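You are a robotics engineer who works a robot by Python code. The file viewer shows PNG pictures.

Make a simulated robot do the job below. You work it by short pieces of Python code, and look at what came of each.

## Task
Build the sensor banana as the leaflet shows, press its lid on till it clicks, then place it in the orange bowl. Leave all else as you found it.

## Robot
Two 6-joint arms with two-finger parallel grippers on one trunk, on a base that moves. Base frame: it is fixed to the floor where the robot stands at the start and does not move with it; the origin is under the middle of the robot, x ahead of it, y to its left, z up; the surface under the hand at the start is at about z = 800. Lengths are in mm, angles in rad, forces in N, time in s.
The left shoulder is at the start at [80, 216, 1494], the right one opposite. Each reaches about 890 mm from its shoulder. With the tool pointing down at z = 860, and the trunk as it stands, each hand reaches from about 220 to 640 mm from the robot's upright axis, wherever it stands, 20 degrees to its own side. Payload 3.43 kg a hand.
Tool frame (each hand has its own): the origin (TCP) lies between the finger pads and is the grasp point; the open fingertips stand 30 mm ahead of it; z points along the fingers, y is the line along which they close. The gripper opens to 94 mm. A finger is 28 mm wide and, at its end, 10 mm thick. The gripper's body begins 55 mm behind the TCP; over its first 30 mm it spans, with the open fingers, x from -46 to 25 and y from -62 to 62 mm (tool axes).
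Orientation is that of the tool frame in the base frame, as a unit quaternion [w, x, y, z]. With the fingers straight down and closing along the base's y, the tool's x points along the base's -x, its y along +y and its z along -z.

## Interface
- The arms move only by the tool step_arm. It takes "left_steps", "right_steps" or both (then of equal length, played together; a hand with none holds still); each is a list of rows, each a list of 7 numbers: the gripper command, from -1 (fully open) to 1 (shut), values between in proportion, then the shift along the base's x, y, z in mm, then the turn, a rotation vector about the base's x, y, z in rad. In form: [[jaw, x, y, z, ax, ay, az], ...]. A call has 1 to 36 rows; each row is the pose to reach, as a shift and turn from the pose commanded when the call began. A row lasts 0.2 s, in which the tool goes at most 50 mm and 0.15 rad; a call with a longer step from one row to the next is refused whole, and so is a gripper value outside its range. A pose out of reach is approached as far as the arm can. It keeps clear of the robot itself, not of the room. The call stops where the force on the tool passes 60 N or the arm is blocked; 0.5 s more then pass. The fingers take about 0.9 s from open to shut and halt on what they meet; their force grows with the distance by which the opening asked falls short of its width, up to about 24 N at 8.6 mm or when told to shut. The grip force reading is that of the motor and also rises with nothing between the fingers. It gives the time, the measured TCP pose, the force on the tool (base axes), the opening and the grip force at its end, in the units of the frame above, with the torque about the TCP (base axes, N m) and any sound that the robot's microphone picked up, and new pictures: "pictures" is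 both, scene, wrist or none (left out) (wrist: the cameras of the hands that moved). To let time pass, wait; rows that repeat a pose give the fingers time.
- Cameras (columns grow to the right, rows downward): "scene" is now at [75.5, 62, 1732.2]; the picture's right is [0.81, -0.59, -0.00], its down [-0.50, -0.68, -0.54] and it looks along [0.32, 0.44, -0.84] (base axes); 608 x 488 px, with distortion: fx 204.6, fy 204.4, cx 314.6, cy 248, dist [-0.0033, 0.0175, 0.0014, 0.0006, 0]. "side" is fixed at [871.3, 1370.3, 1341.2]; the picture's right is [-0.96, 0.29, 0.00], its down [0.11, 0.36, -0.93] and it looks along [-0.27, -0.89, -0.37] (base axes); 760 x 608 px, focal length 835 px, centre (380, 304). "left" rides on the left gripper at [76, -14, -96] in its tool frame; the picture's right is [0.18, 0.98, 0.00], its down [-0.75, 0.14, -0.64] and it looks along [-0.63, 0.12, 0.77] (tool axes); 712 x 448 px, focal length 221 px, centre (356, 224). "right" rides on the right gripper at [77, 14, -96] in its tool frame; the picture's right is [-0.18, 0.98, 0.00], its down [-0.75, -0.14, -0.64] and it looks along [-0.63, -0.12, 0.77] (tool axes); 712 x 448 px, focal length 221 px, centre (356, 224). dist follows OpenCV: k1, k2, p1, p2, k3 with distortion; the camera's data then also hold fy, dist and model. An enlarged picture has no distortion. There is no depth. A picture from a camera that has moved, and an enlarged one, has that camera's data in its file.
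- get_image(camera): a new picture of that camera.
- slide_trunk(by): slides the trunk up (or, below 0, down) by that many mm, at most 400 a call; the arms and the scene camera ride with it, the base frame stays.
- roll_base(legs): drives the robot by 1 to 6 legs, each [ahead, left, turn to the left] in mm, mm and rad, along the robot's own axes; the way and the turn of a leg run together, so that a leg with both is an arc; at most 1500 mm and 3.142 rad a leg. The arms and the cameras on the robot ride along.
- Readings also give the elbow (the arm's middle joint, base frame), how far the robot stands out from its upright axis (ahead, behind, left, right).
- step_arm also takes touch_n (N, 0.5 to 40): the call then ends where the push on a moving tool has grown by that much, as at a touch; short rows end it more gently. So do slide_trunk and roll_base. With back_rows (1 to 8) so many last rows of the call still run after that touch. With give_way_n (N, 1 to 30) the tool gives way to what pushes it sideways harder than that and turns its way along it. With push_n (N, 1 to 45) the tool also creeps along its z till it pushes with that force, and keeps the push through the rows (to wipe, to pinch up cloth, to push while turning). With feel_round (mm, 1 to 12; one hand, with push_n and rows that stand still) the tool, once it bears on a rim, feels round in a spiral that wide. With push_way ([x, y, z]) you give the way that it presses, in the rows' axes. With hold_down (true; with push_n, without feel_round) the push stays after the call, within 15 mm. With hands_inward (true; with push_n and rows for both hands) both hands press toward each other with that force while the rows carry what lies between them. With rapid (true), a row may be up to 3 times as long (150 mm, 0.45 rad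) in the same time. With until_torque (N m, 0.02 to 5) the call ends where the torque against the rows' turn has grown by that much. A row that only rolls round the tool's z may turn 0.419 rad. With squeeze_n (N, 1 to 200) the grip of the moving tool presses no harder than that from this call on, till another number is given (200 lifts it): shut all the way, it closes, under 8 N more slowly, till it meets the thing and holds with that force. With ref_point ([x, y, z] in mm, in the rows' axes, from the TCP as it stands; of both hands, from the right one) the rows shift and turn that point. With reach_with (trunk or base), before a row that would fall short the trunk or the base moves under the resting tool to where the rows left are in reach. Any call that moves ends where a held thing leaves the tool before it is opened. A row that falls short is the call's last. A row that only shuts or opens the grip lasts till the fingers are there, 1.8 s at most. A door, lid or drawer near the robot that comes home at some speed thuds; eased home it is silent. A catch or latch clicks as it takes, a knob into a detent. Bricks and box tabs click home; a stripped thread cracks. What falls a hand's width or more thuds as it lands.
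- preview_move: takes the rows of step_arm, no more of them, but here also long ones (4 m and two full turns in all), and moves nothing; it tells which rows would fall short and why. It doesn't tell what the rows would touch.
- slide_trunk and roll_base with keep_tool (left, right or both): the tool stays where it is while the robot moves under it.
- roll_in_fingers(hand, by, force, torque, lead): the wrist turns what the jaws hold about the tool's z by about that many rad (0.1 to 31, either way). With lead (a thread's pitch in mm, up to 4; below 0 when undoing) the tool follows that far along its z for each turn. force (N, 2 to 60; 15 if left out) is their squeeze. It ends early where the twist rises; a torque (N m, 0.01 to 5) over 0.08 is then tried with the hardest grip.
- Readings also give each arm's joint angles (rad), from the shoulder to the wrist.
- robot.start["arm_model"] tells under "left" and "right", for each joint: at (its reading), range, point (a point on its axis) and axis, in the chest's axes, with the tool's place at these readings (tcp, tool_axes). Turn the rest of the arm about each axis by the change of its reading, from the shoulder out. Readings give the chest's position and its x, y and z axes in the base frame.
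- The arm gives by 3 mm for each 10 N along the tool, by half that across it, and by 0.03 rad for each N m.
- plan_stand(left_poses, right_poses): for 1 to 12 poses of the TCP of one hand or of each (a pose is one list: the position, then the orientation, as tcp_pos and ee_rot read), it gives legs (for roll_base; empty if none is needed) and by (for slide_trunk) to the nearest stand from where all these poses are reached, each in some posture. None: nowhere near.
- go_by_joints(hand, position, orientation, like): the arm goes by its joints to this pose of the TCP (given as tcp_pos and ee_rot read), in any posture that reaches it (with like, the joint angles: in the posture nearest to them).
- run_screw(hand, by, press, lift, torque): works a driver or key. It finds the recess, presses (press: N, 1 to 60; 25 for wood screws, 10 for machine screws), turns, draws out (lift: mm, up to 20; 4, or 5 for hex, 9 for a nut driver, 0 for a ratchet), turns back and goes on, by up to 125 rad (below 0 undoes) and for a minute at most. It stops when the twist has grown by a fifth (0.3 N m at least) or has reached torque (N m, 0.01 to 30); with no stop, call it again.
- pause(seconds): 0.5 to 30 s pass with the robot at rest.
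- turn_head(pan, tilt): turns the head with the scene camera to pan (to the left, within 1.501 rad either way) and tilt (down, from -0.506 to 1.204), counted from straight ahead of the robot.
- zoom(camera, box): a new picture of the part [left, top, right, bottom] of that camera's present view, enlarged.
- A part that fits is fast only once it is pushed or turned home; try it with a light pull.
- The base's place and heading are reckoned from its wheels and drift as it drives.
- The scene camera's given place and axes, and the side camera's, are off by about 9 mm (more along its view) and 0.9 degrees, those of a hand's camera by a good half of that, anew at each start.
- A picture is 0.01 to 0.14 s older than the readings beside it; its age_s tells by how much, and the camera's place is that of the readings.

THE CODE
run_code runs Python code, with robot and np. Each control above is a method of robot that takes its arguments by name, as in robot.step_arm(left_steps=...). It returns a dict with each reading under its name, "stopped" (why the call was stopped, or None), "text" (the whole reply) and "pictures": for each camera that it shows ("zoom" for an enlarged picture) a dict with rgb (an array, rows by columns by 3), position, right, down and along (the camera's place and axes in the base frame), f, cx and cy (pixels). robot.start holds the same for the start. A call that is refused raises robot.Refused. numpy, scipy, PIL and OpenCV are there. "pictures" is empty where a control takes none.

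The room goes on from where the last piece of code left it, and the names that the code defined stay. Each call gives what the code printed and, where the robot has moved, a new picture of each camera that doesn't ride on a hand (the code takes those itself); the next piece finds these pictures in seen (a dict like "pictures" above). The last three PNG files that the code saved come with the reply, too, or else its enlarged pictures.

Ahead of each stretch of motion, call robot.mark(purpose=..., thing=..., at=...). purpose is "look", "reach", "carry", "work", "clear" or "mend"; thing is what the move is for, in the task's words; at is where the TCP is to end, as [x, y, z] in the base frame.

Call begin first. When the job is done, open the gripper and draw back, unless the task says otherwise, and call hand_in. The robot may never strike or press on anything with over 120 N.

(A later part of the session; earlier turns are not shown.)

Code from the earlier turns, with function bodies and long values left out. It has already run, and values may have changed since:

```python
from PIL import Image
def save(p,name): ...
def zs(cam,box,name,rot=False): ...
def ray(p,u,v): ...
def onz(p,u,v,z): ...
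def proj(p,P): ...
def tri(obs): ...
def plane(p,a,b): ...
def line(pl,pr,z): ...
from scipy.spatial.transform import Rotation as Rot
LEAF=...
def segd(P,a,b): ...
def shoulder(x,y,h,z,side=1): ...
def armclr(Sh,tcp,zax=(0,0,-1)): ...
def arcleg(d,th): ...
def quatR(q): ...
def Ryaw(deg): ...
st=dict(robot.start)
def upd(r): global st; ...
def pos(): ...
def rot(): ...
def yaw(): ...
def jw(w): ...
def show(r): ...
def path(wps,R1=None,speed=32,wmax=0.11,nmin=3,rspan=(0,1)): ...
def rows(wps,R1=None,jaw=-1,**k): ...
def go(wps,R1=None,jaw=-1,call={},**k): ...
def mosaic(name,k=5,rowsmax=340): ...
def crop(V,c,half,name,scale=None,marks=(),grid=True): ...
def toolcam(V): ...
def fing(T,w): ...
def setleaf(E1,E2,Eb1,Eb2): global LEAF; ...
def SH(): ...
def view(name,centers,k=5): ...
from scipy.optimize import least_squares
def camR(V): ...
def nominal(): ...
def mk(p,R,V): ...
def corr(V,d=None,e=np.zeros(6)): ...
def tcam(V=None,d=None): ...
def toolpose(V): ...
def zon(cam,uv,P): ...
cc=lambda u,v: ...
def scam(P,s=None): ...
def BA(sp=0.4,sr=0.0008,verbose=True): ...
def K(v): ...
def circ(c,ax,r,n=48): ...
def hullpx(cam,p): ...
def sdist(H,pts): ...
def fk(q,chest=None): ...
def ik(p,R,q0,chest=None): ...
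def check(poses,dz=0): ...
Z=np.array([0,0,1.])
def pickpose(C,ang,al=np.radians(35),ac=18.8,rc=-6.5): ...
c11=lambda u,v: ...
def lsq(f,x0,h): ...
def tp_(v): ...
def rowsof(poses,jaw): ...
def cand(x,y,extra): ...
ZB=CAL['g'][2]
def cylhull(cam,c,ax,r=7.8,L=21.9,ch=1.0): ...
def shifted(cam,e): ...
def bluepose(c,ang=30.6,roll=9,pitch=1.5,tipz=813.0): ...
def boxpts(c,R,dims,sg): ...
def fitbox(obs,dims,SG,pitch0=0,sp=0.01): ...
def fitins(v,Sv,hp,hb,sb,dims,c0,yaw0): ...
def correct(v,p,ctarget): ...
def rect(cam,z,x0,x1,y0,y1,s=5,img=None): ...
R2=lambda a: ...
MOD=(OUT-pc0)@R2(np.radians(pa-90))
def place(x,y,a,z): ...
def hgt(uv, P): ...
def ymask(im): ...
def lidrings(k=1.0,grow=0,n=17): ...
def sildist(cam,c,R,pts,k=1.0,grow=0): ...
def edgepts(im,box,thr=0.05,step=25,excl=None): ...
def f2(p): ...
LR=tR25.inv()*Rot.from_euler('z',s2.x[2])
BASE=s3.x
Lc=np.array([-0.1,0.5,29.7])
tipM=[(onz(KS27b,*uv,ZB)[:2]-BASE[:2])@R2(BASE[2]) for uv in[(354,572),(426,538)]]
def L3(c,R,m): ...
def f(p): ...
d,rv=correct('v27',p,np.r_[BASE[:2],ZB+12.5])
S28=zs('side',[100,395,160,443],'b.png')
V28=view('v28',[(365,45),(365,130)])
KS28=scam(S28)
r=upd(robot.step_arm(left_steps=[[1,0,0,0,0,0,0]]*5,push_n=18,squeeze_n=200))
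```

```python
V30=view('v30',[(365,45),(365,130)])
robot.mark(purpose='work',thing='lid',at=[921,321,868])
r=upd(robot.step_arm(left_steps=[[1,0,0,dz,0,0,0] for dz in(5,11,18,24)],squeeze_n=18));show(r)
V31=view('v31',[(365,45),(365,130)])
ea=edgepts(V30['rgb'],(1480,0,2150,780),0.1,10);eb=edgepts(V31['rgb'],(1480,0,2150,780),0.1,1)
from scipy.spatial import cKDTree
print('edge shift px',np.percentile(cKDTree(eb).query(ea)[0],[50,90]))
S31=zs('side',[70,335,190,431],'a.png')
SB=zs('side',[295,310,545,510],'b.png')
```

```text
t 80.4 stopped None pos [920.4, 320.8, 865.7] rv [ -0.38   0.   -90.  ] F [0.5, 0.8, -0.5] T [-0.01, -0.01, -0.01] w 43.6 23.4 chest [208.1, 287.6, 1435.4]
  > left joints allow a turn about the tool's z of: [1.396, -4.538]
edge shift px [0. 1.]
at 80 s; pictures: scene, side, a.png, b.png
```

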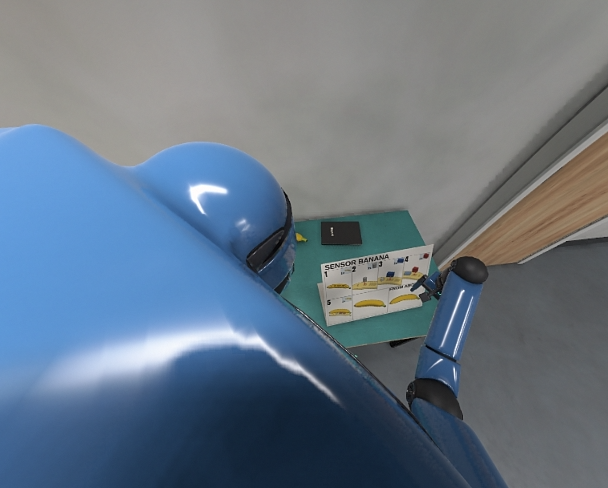

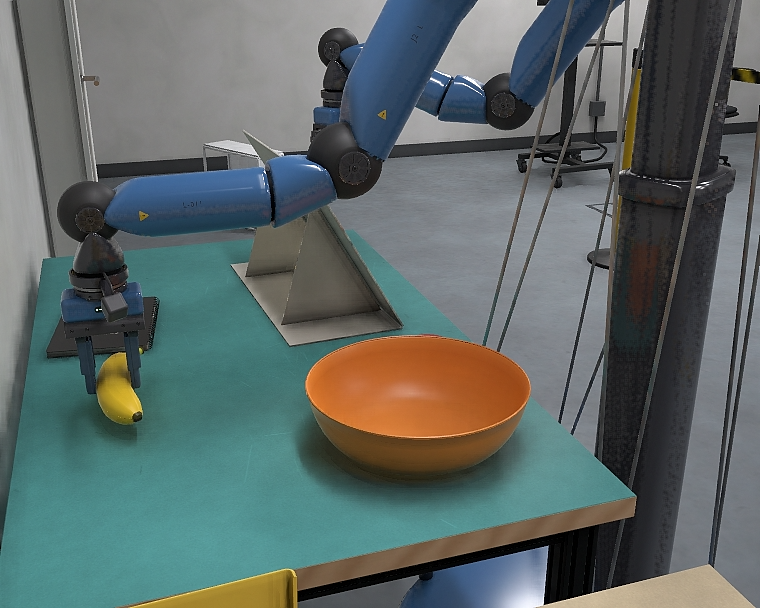

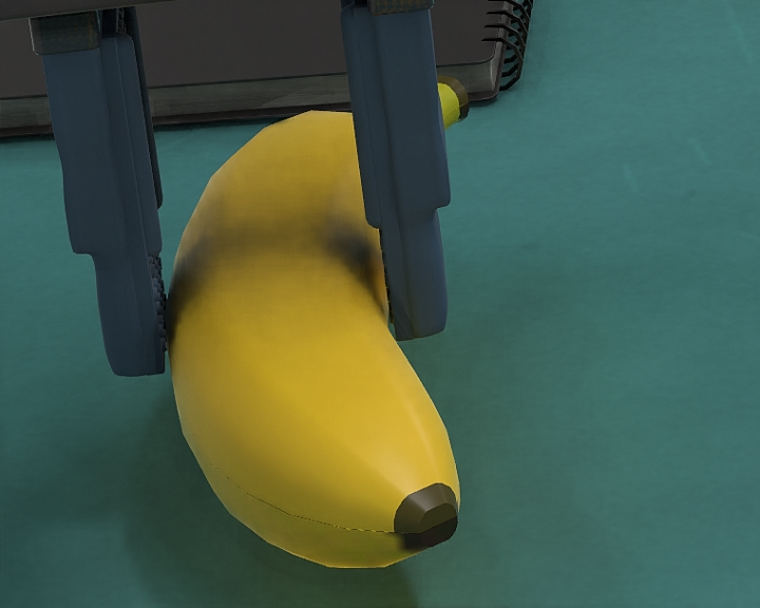

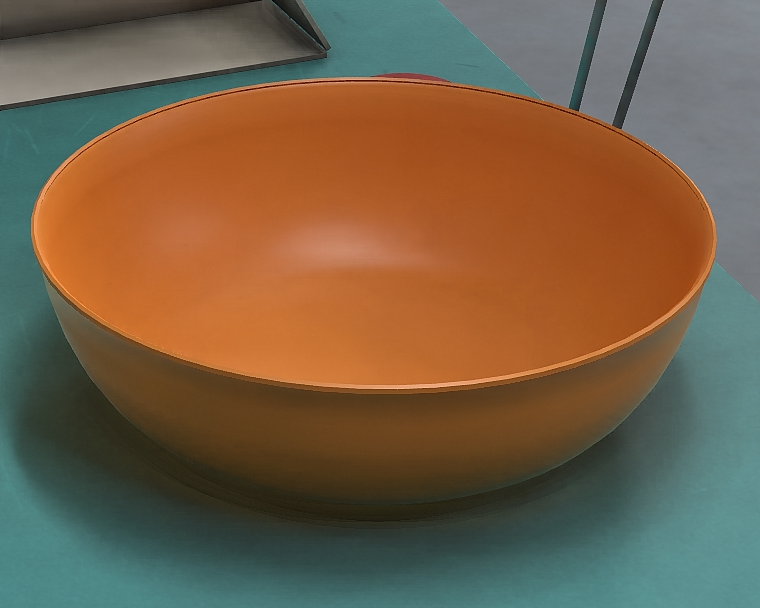

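```python
rs=[(32,228),(60,168),(150,113),(260,85),(370,77),(500,91),(620,128),(690,178),(717,235),(700,285),(600,358),(500,385),(390,393),(250,381),(130,344),(55,287)]
rh=np.array([(90,0),(150,26),(220,47),(280,54),(340,42),(380,22),(412,0)])*2.5
KSB=scam(SB);K0=K('v0')
def f(p): return np.r_[[np.linalg.norm(onz(KSB,*u,p[2])[:2]-p[:2])-p[3] for u in rs],[np.linalg.norm(onz(K0,*u,p[2])[:2]-p[:2])-p[3] for u in rh]]
s=least_squares(f,[555,505,885,125]);BW=s.x;print(BW,s.fun)
# outer wall profile from the silhouette
for z in(805,815,825,840,860):
    sil=[(95,385),(140,432),(200,470),(290,497),(400,504),(500,488),(570,460),(630,417),(670,360),(60,325)]
    o=[ray(KSB,*u) for u in sil]
    print(z,round(min(np.linalg.norm(onz(KSB,*u,z)[:2]-BW[:2]) for u in sil),1))
def check2(poses,dch):
    q=st['left_joint angles'];ch=np.array(st['chest position'])+dch
    for p,R in poses:
        q,e=ik(p,R,q,ch);_,_,J=fk(q,ch);print(np.round(p),q[[0,1,3,4,5,6]],'err %.1f'%e,'leaf %.0f'%(min(segd(LEAF,J[5],J[4]),segd(LEAF,J[3],J[4]))-41),'elbow',np.round(J[3]))
for back in(170,200):
    print(back);check2([(np.array(p,float),Ryaw(-90)) for p in[(920-back,321,866),(700,340,950),(640,420,965),(BW[0]+10,BW[1]-10,950),(BW[0],BW[1],865),(BW[0],BW[1],990)]],[-back,0,0])
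```

```text
[569.19 507.56 880.19 135.19] [-0.97 -1.11 -0.7   0.26  1.5   0.39  0.96 -0.34 -1.02 -2.12 -0.11  0.83  0.52  1.13  1.32 -0.46  0.3   0.09  0.21  0.5  -0.32 -0.71 -0.16]
805 89.4
815 103.7
825 113.7
840 121.2
860 131.0
170
[750. 321. 866.] [ 1.05  0.38  1.18  0.   -1.56 -1.56] err 0.0 leaf 92 elbow [ 433.  323. 1112.]
[700. 340. 950.] [ 1.09  0.24  1.65  0.   -1.88 -1.61] err 0.0 leaf 119 elbow [ 387.  329. 1092.]
[640. 420. 965.] [ 1.31  0.12  1.85  0.   -1.97 -1.82] err 0.0 leaf 189 elbow [ 343.  344. 1080.]
[579. 498. 950.] [ 1.56  0.03  1.91  0.   -1.94 -2.07] err 0.0 leaf 251 elbow [ 308.  348. 1075.]
[569. 508. 865.] [ 1.6  -0.    1.68  0.   -1.68 -2.11] err 0.0 leaf 248 elbow [ 295.  343. 1073.]
[569. 508. 990.] [ 1.6   0.06  2.01  0.   -2.07 -2.11] err 0.0 leaf 261 elbow [ 315.  355. 1076.]
200
[720. 321. 866.] [ 1.05  0.38  1.18  0.   -1.56 -1.56] err 0.0 leaf 92 elbow [ 403.  323. 1112.]
[700. 340. 950.] [ 1.09  0.32  1.53  0.   -1.85 -1.6 ] err 0.0 leaf 121 elbow [ 385.  329. 1104.]
[640. 420. 965.] [ 1.29  0.2   1.75  0.   -1.95 -1.8 ] err 0.0 leaf 191 elbow [ 339.  349. 1087.]
[579. 498. 950.] [ 1.52  0.11  1.82  0.   -1.93 -2.04] err 0.0 leaf 257 elbow [ 302.  358. 1079.]
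[569. 508. 865.] [ 1.56  0.07  1.6   0.   -1.67 -2.07] err 0.0 leaf 255 elbow [ 289.  354. 1076.]
[569. 508. 990.] [ 1.56  0.13  1.93  0.   -2.05 -2.07] err 0.0 leaf 269 elbow [ 307.  364. 1081.]
at 80 s; pictures: none, as the robot has not moved
```

```python
robot.mark(purpose='carry',thing='sensor banana',at=[591,516,857])
h=st['robot x, y, heading'][2]
r=upd(robot.roll_base(legs=[[float(-170*np.cos(h)),float(170*np.sin(h)),0]]));show(r);print(st['robot x, y, heading'])
wps=[(735,330,925),(670,410,958),(605,500,945),(591,516,900)]
rw=rows(wps,Ryaw(-90),1,speed=30);print(robot.preview_move(left_steps=rw+[[1,*map(float,np.array([591,516,850])-pos()),0,0,0]])['text'])
V32=view('v32',[(365,45),(365,130)])
eb=edgepts(V32['rgb'],(1480,0,2150,780),0.1,1);print('edge shift px',np.percentile(cKDTree(eb).query(ea)[0],[50,90]))
Image.fromarray(V32['rgb']).resize((1068,672)).save('a.png')
```

```text
t 86.5 stopped None pos [749.4, 325.3, 865.3] rv [ -0.38  -0.13 -89.92] F [-0.2, 0.1, -1.2] T [-0.02, -0.03, 0.04] w 43.6 23.3 chest [37.8, 289.8, 1435.2]
[39.4, 291.5, -1.052]
every row is in reach
edge shift px [0. 1.]
at 86 s; pictures: scene, side, a.png
```

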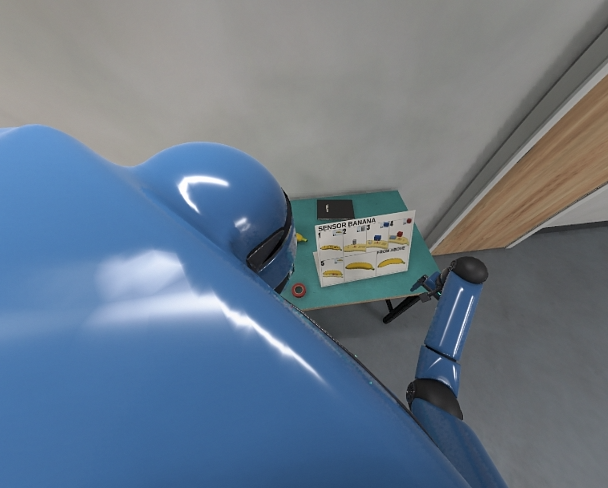

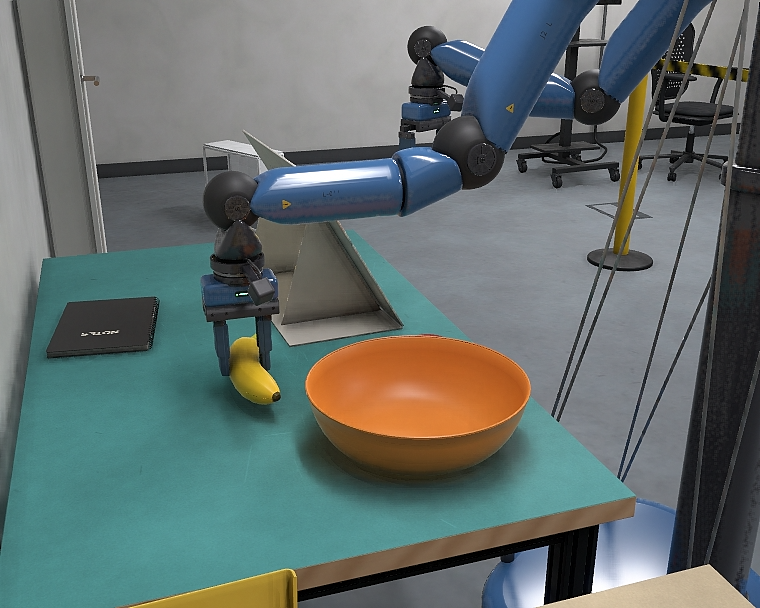

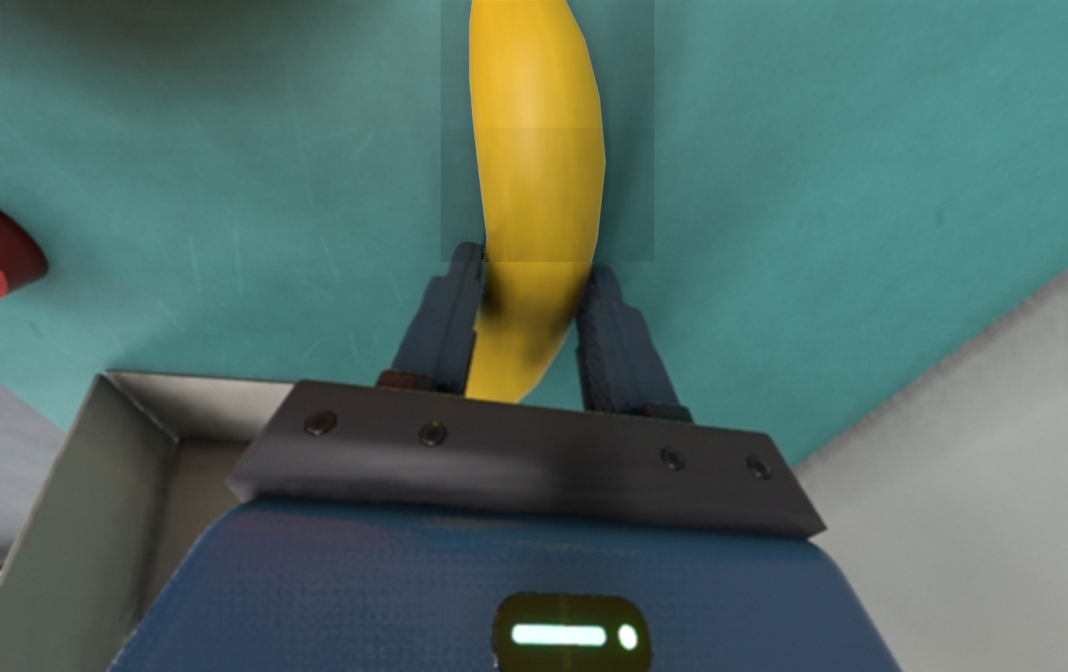

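```python
go(wps[:-1]+[(591,516,890)],Ryaw(-90),jaw=1,speed=30)
S33=zs('side',[295,290,545,490],'b.png')
V33=view('v33',[]);K33=K('v33')
im=crop(V33,(1780,1120),(1780,1120),'a.png',scale=0.35,marks=[proj(K33,[q for q in circ(BW[:3],Z,BW[3],200) if q[1]<BW[1]+60])])
tp,tR=toolpose(V33);c=tp+tR.apply(Lc);print(proj(scam(S33),L3(c,tR*LR,tipM[0])),proj(scam(S33),tp+tR.apply([14,22.6,30])))
```

```text
t 90.1 stopped None pos [592.4, 516.0, 890.2] rv [  0.13   0.13 -89.84] F [-0.1, -0.2, -2.0] T [-0.02, -0.02, 0.02] w 43.6 23.4 chest [38.3, 287.8, 1436.3]
  > left joints allow a turn about the tool's z of: [0.873, -5.061]
a.png origin 0 0 scale 0.35
[475.91 445.87] [283.06 361.54]
at 90 s; pictures: scene, side, b.png, a.png
```

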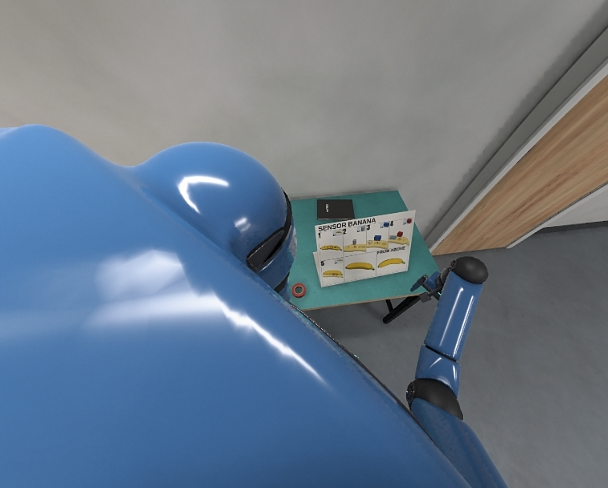

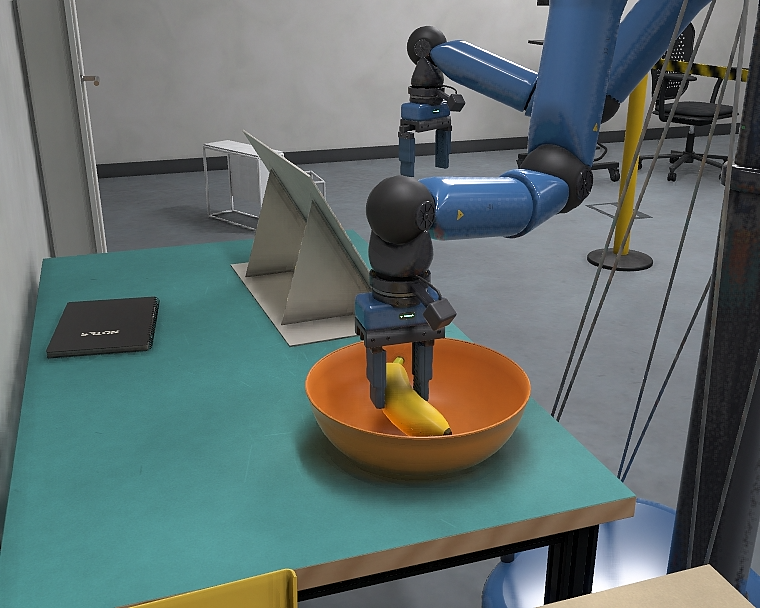

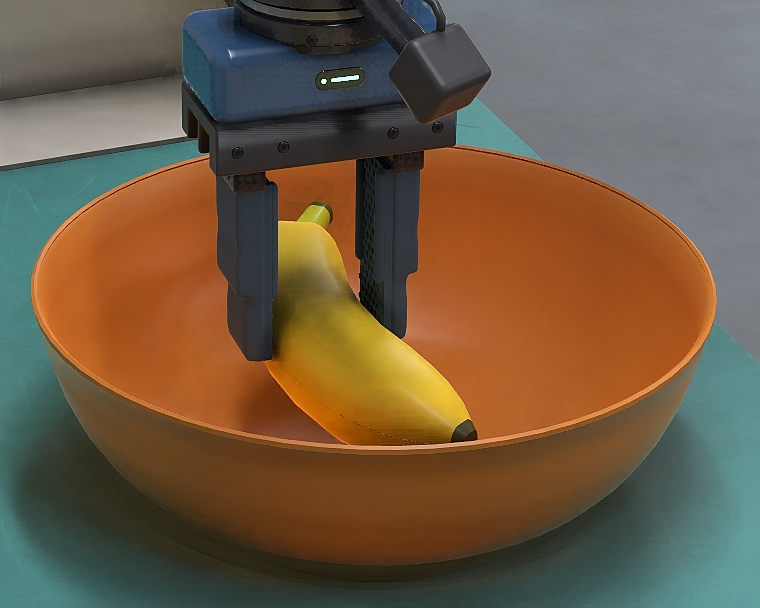

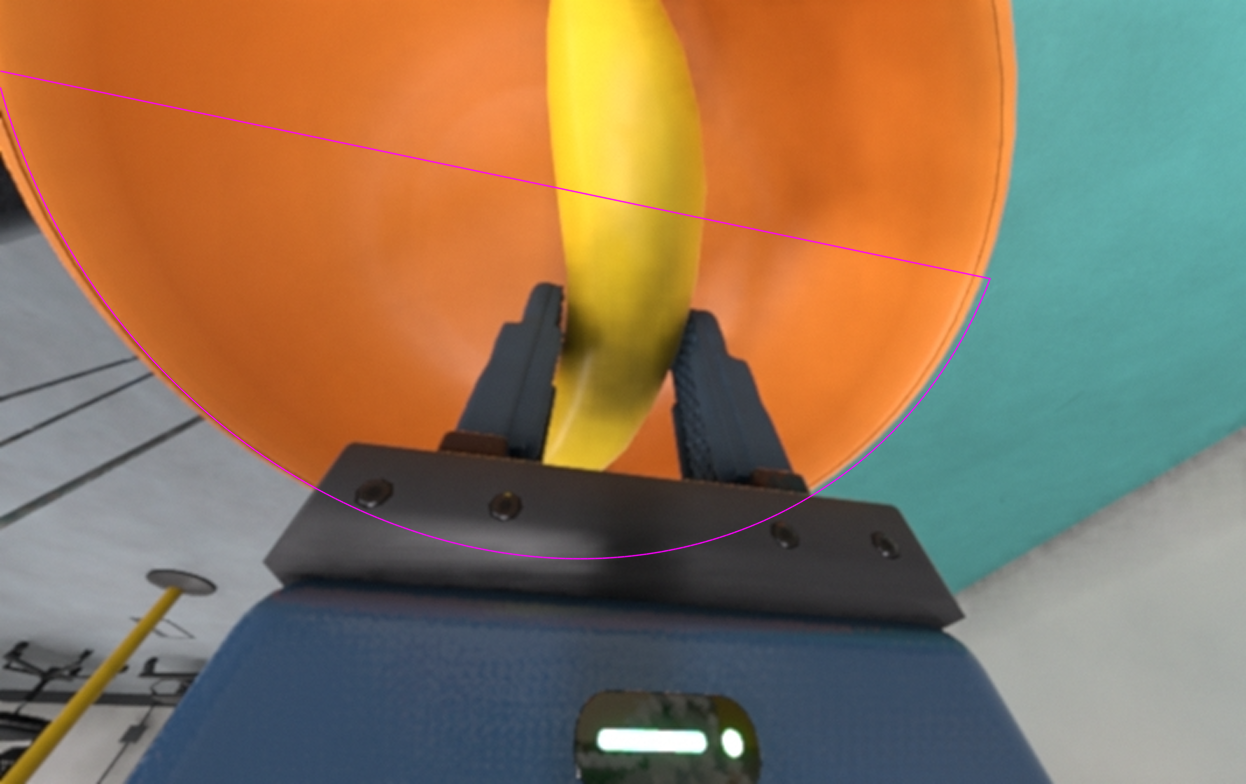

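```python
r=upd(robot.step_arm(left_steps=[[1,-2,0,dz,0,0,0] for dz in(-5,-10,-15,-20,-24,-28,-31,-34,-36,-38,-40,-42)],touch_n=3));show(r)
S34=zs('side',[295,290,545,490],'b.png')
```

```text
t 92.8 stopped stopped in row 11 (left hand): the force on the tool changed by as much as was asked; the commanded pose now lies on the row's line, as far along as the tool got pos [591.3, 515.5, 853.1] rv [  0.     0.13 -89.84] F [0.3, 0.3, -1.9] T [-0.02, -0.01, -0.02] w 43.6 23.5 chest [38.4, 288.0, 1436.3]
  > left joints allow a turn about the tool's z of: [0.873, -5.061]
  > stopped in row 11 (left hand): the force on the tool changed by as much as was asked; the commanded pose now lies on the row's line, as far along as the tool got
at 93 s; pictures: scene, side, b.png
```

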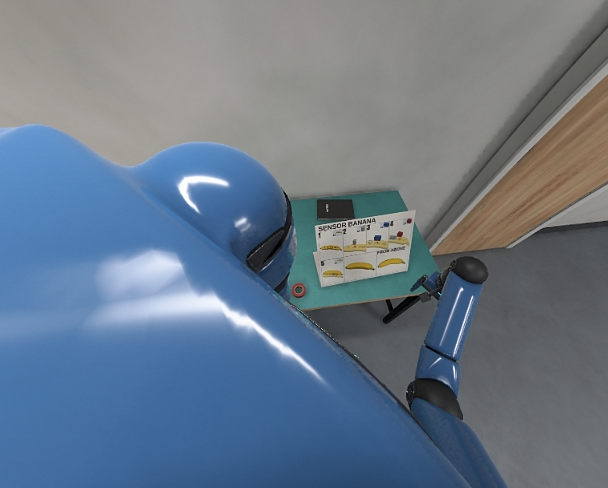

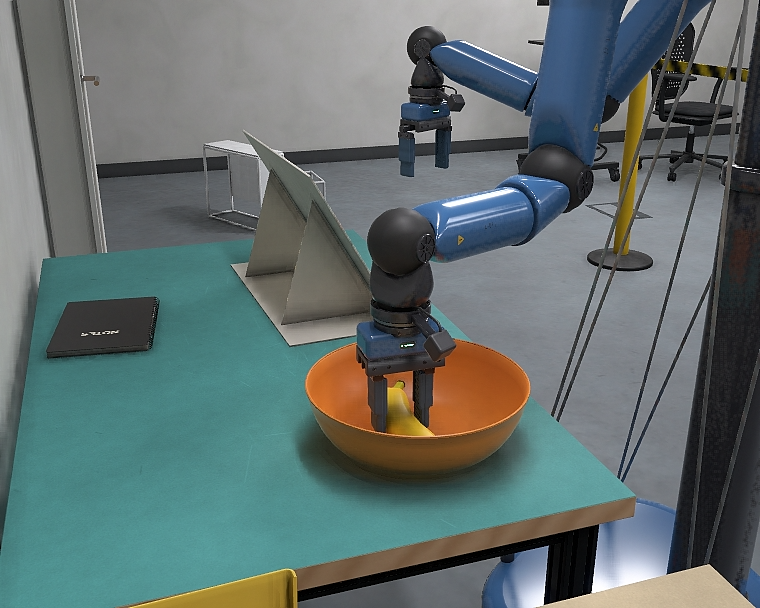

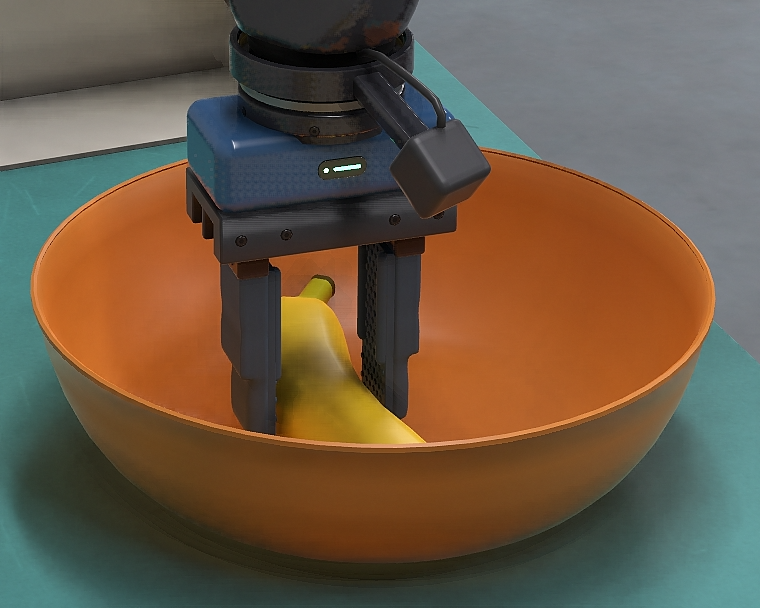

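```python
wps=[(592,516,910),(640,520,985)]
pv=robot.preview_move(left_steps=rows(wps,None,-1,speed=32))['text'];print(pv)
if 'every row' in pv:
    robot.mark(purpose='clear',thing='sensor banana',at=[640,520,985])
    r=upd(robot.step_arm(left_steps=[[jw(70),0,0,0,0,0,0]]));show(r)
    go(wps,None,jaw=-1,speed=32)
    zs('side',[295,310,545,510],'b.png')
    r=robot.get_image(camera='left');save(r['pictures']['left'],'a.png')
    zs('left',[170,0,420,200],'c.png')
```

```text
every row is in reach
t 94.0 stopped None pos [590.3, 516.0, 854.8] rv [  0.     0.13 -89.84] F [0.3, 0.7, 0.4] T [0.0, 0.0, 0.0] w 69.7 0.0 chest [38.1, 287.8, 1436.3]
  > left joints allow a turn about the tool's z of: [0.873, -5.061]
t 95.7 stopped None pos [640.4, 519.4, 984.3] rv [  0.     0.13 -90.  ] F [0.2, -0.3, -0.8] T [0.03, 0.03, -0.03] w 93.9 0.0 chest [38.1, 287.7, 1436.3]
  > left joints allow a turn about the tool's z of: [0.873, -5.061]
at 96 s; pictures: scene, side, b.png, a.png, c.png
```

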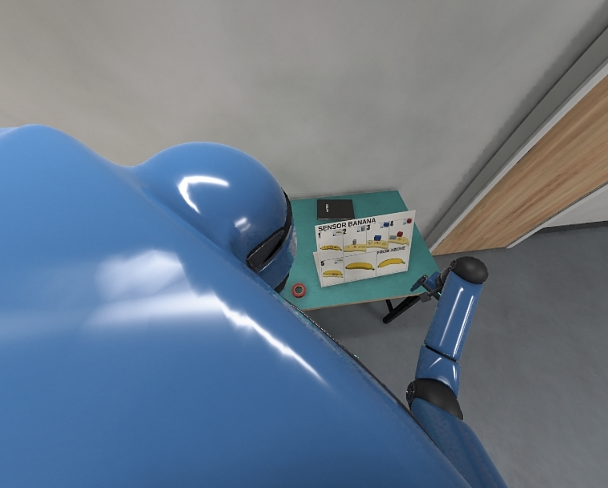

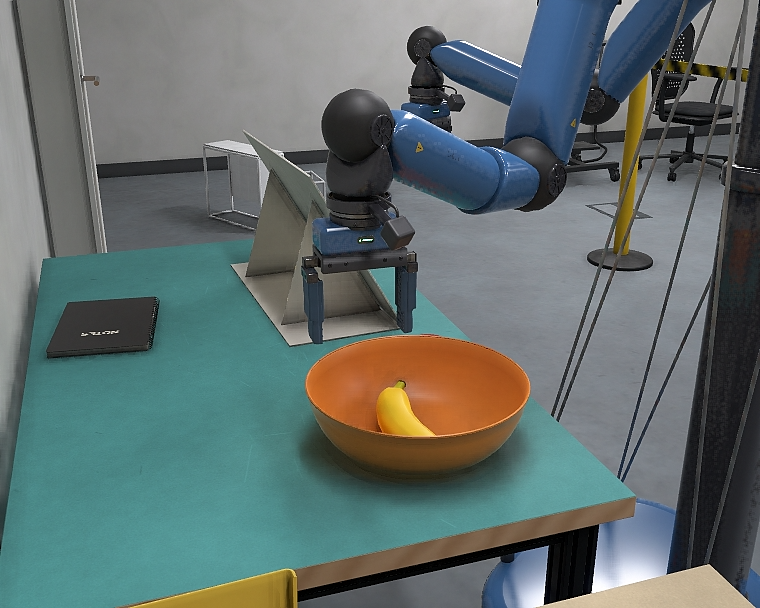

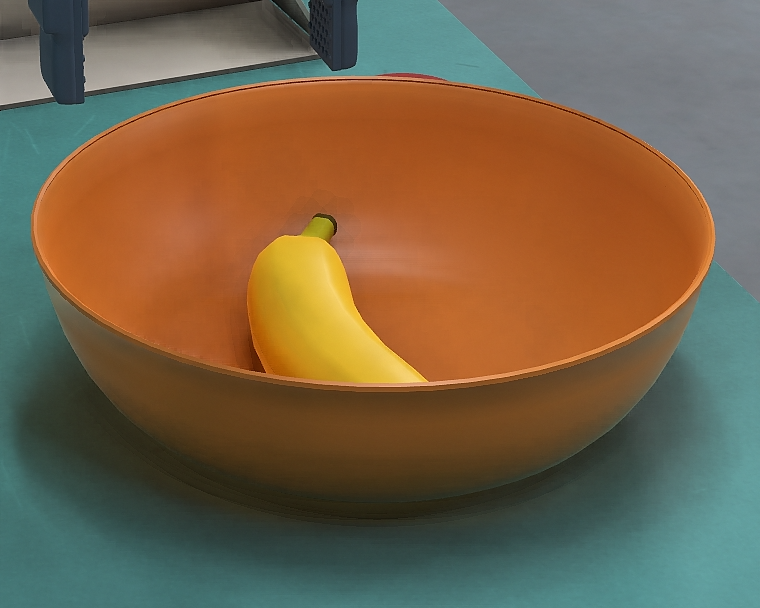

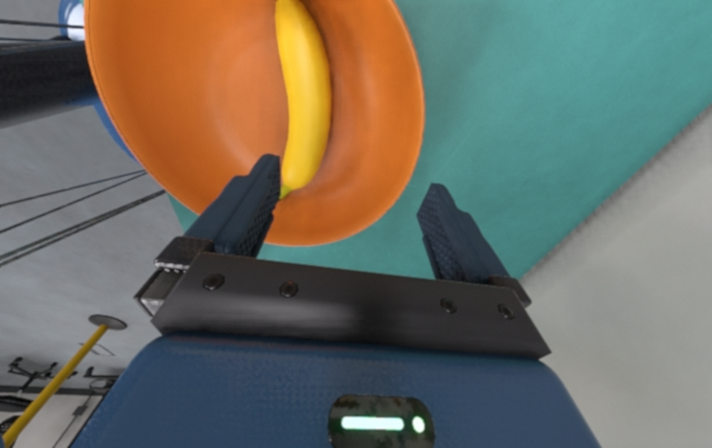

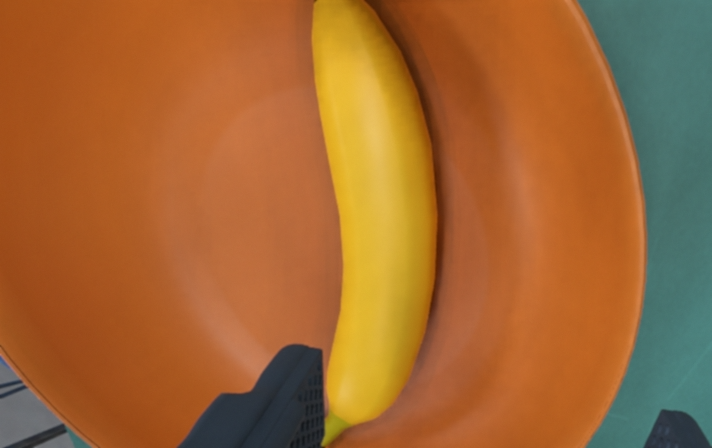

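Request:
hand_in()

```text
Handed in.
```

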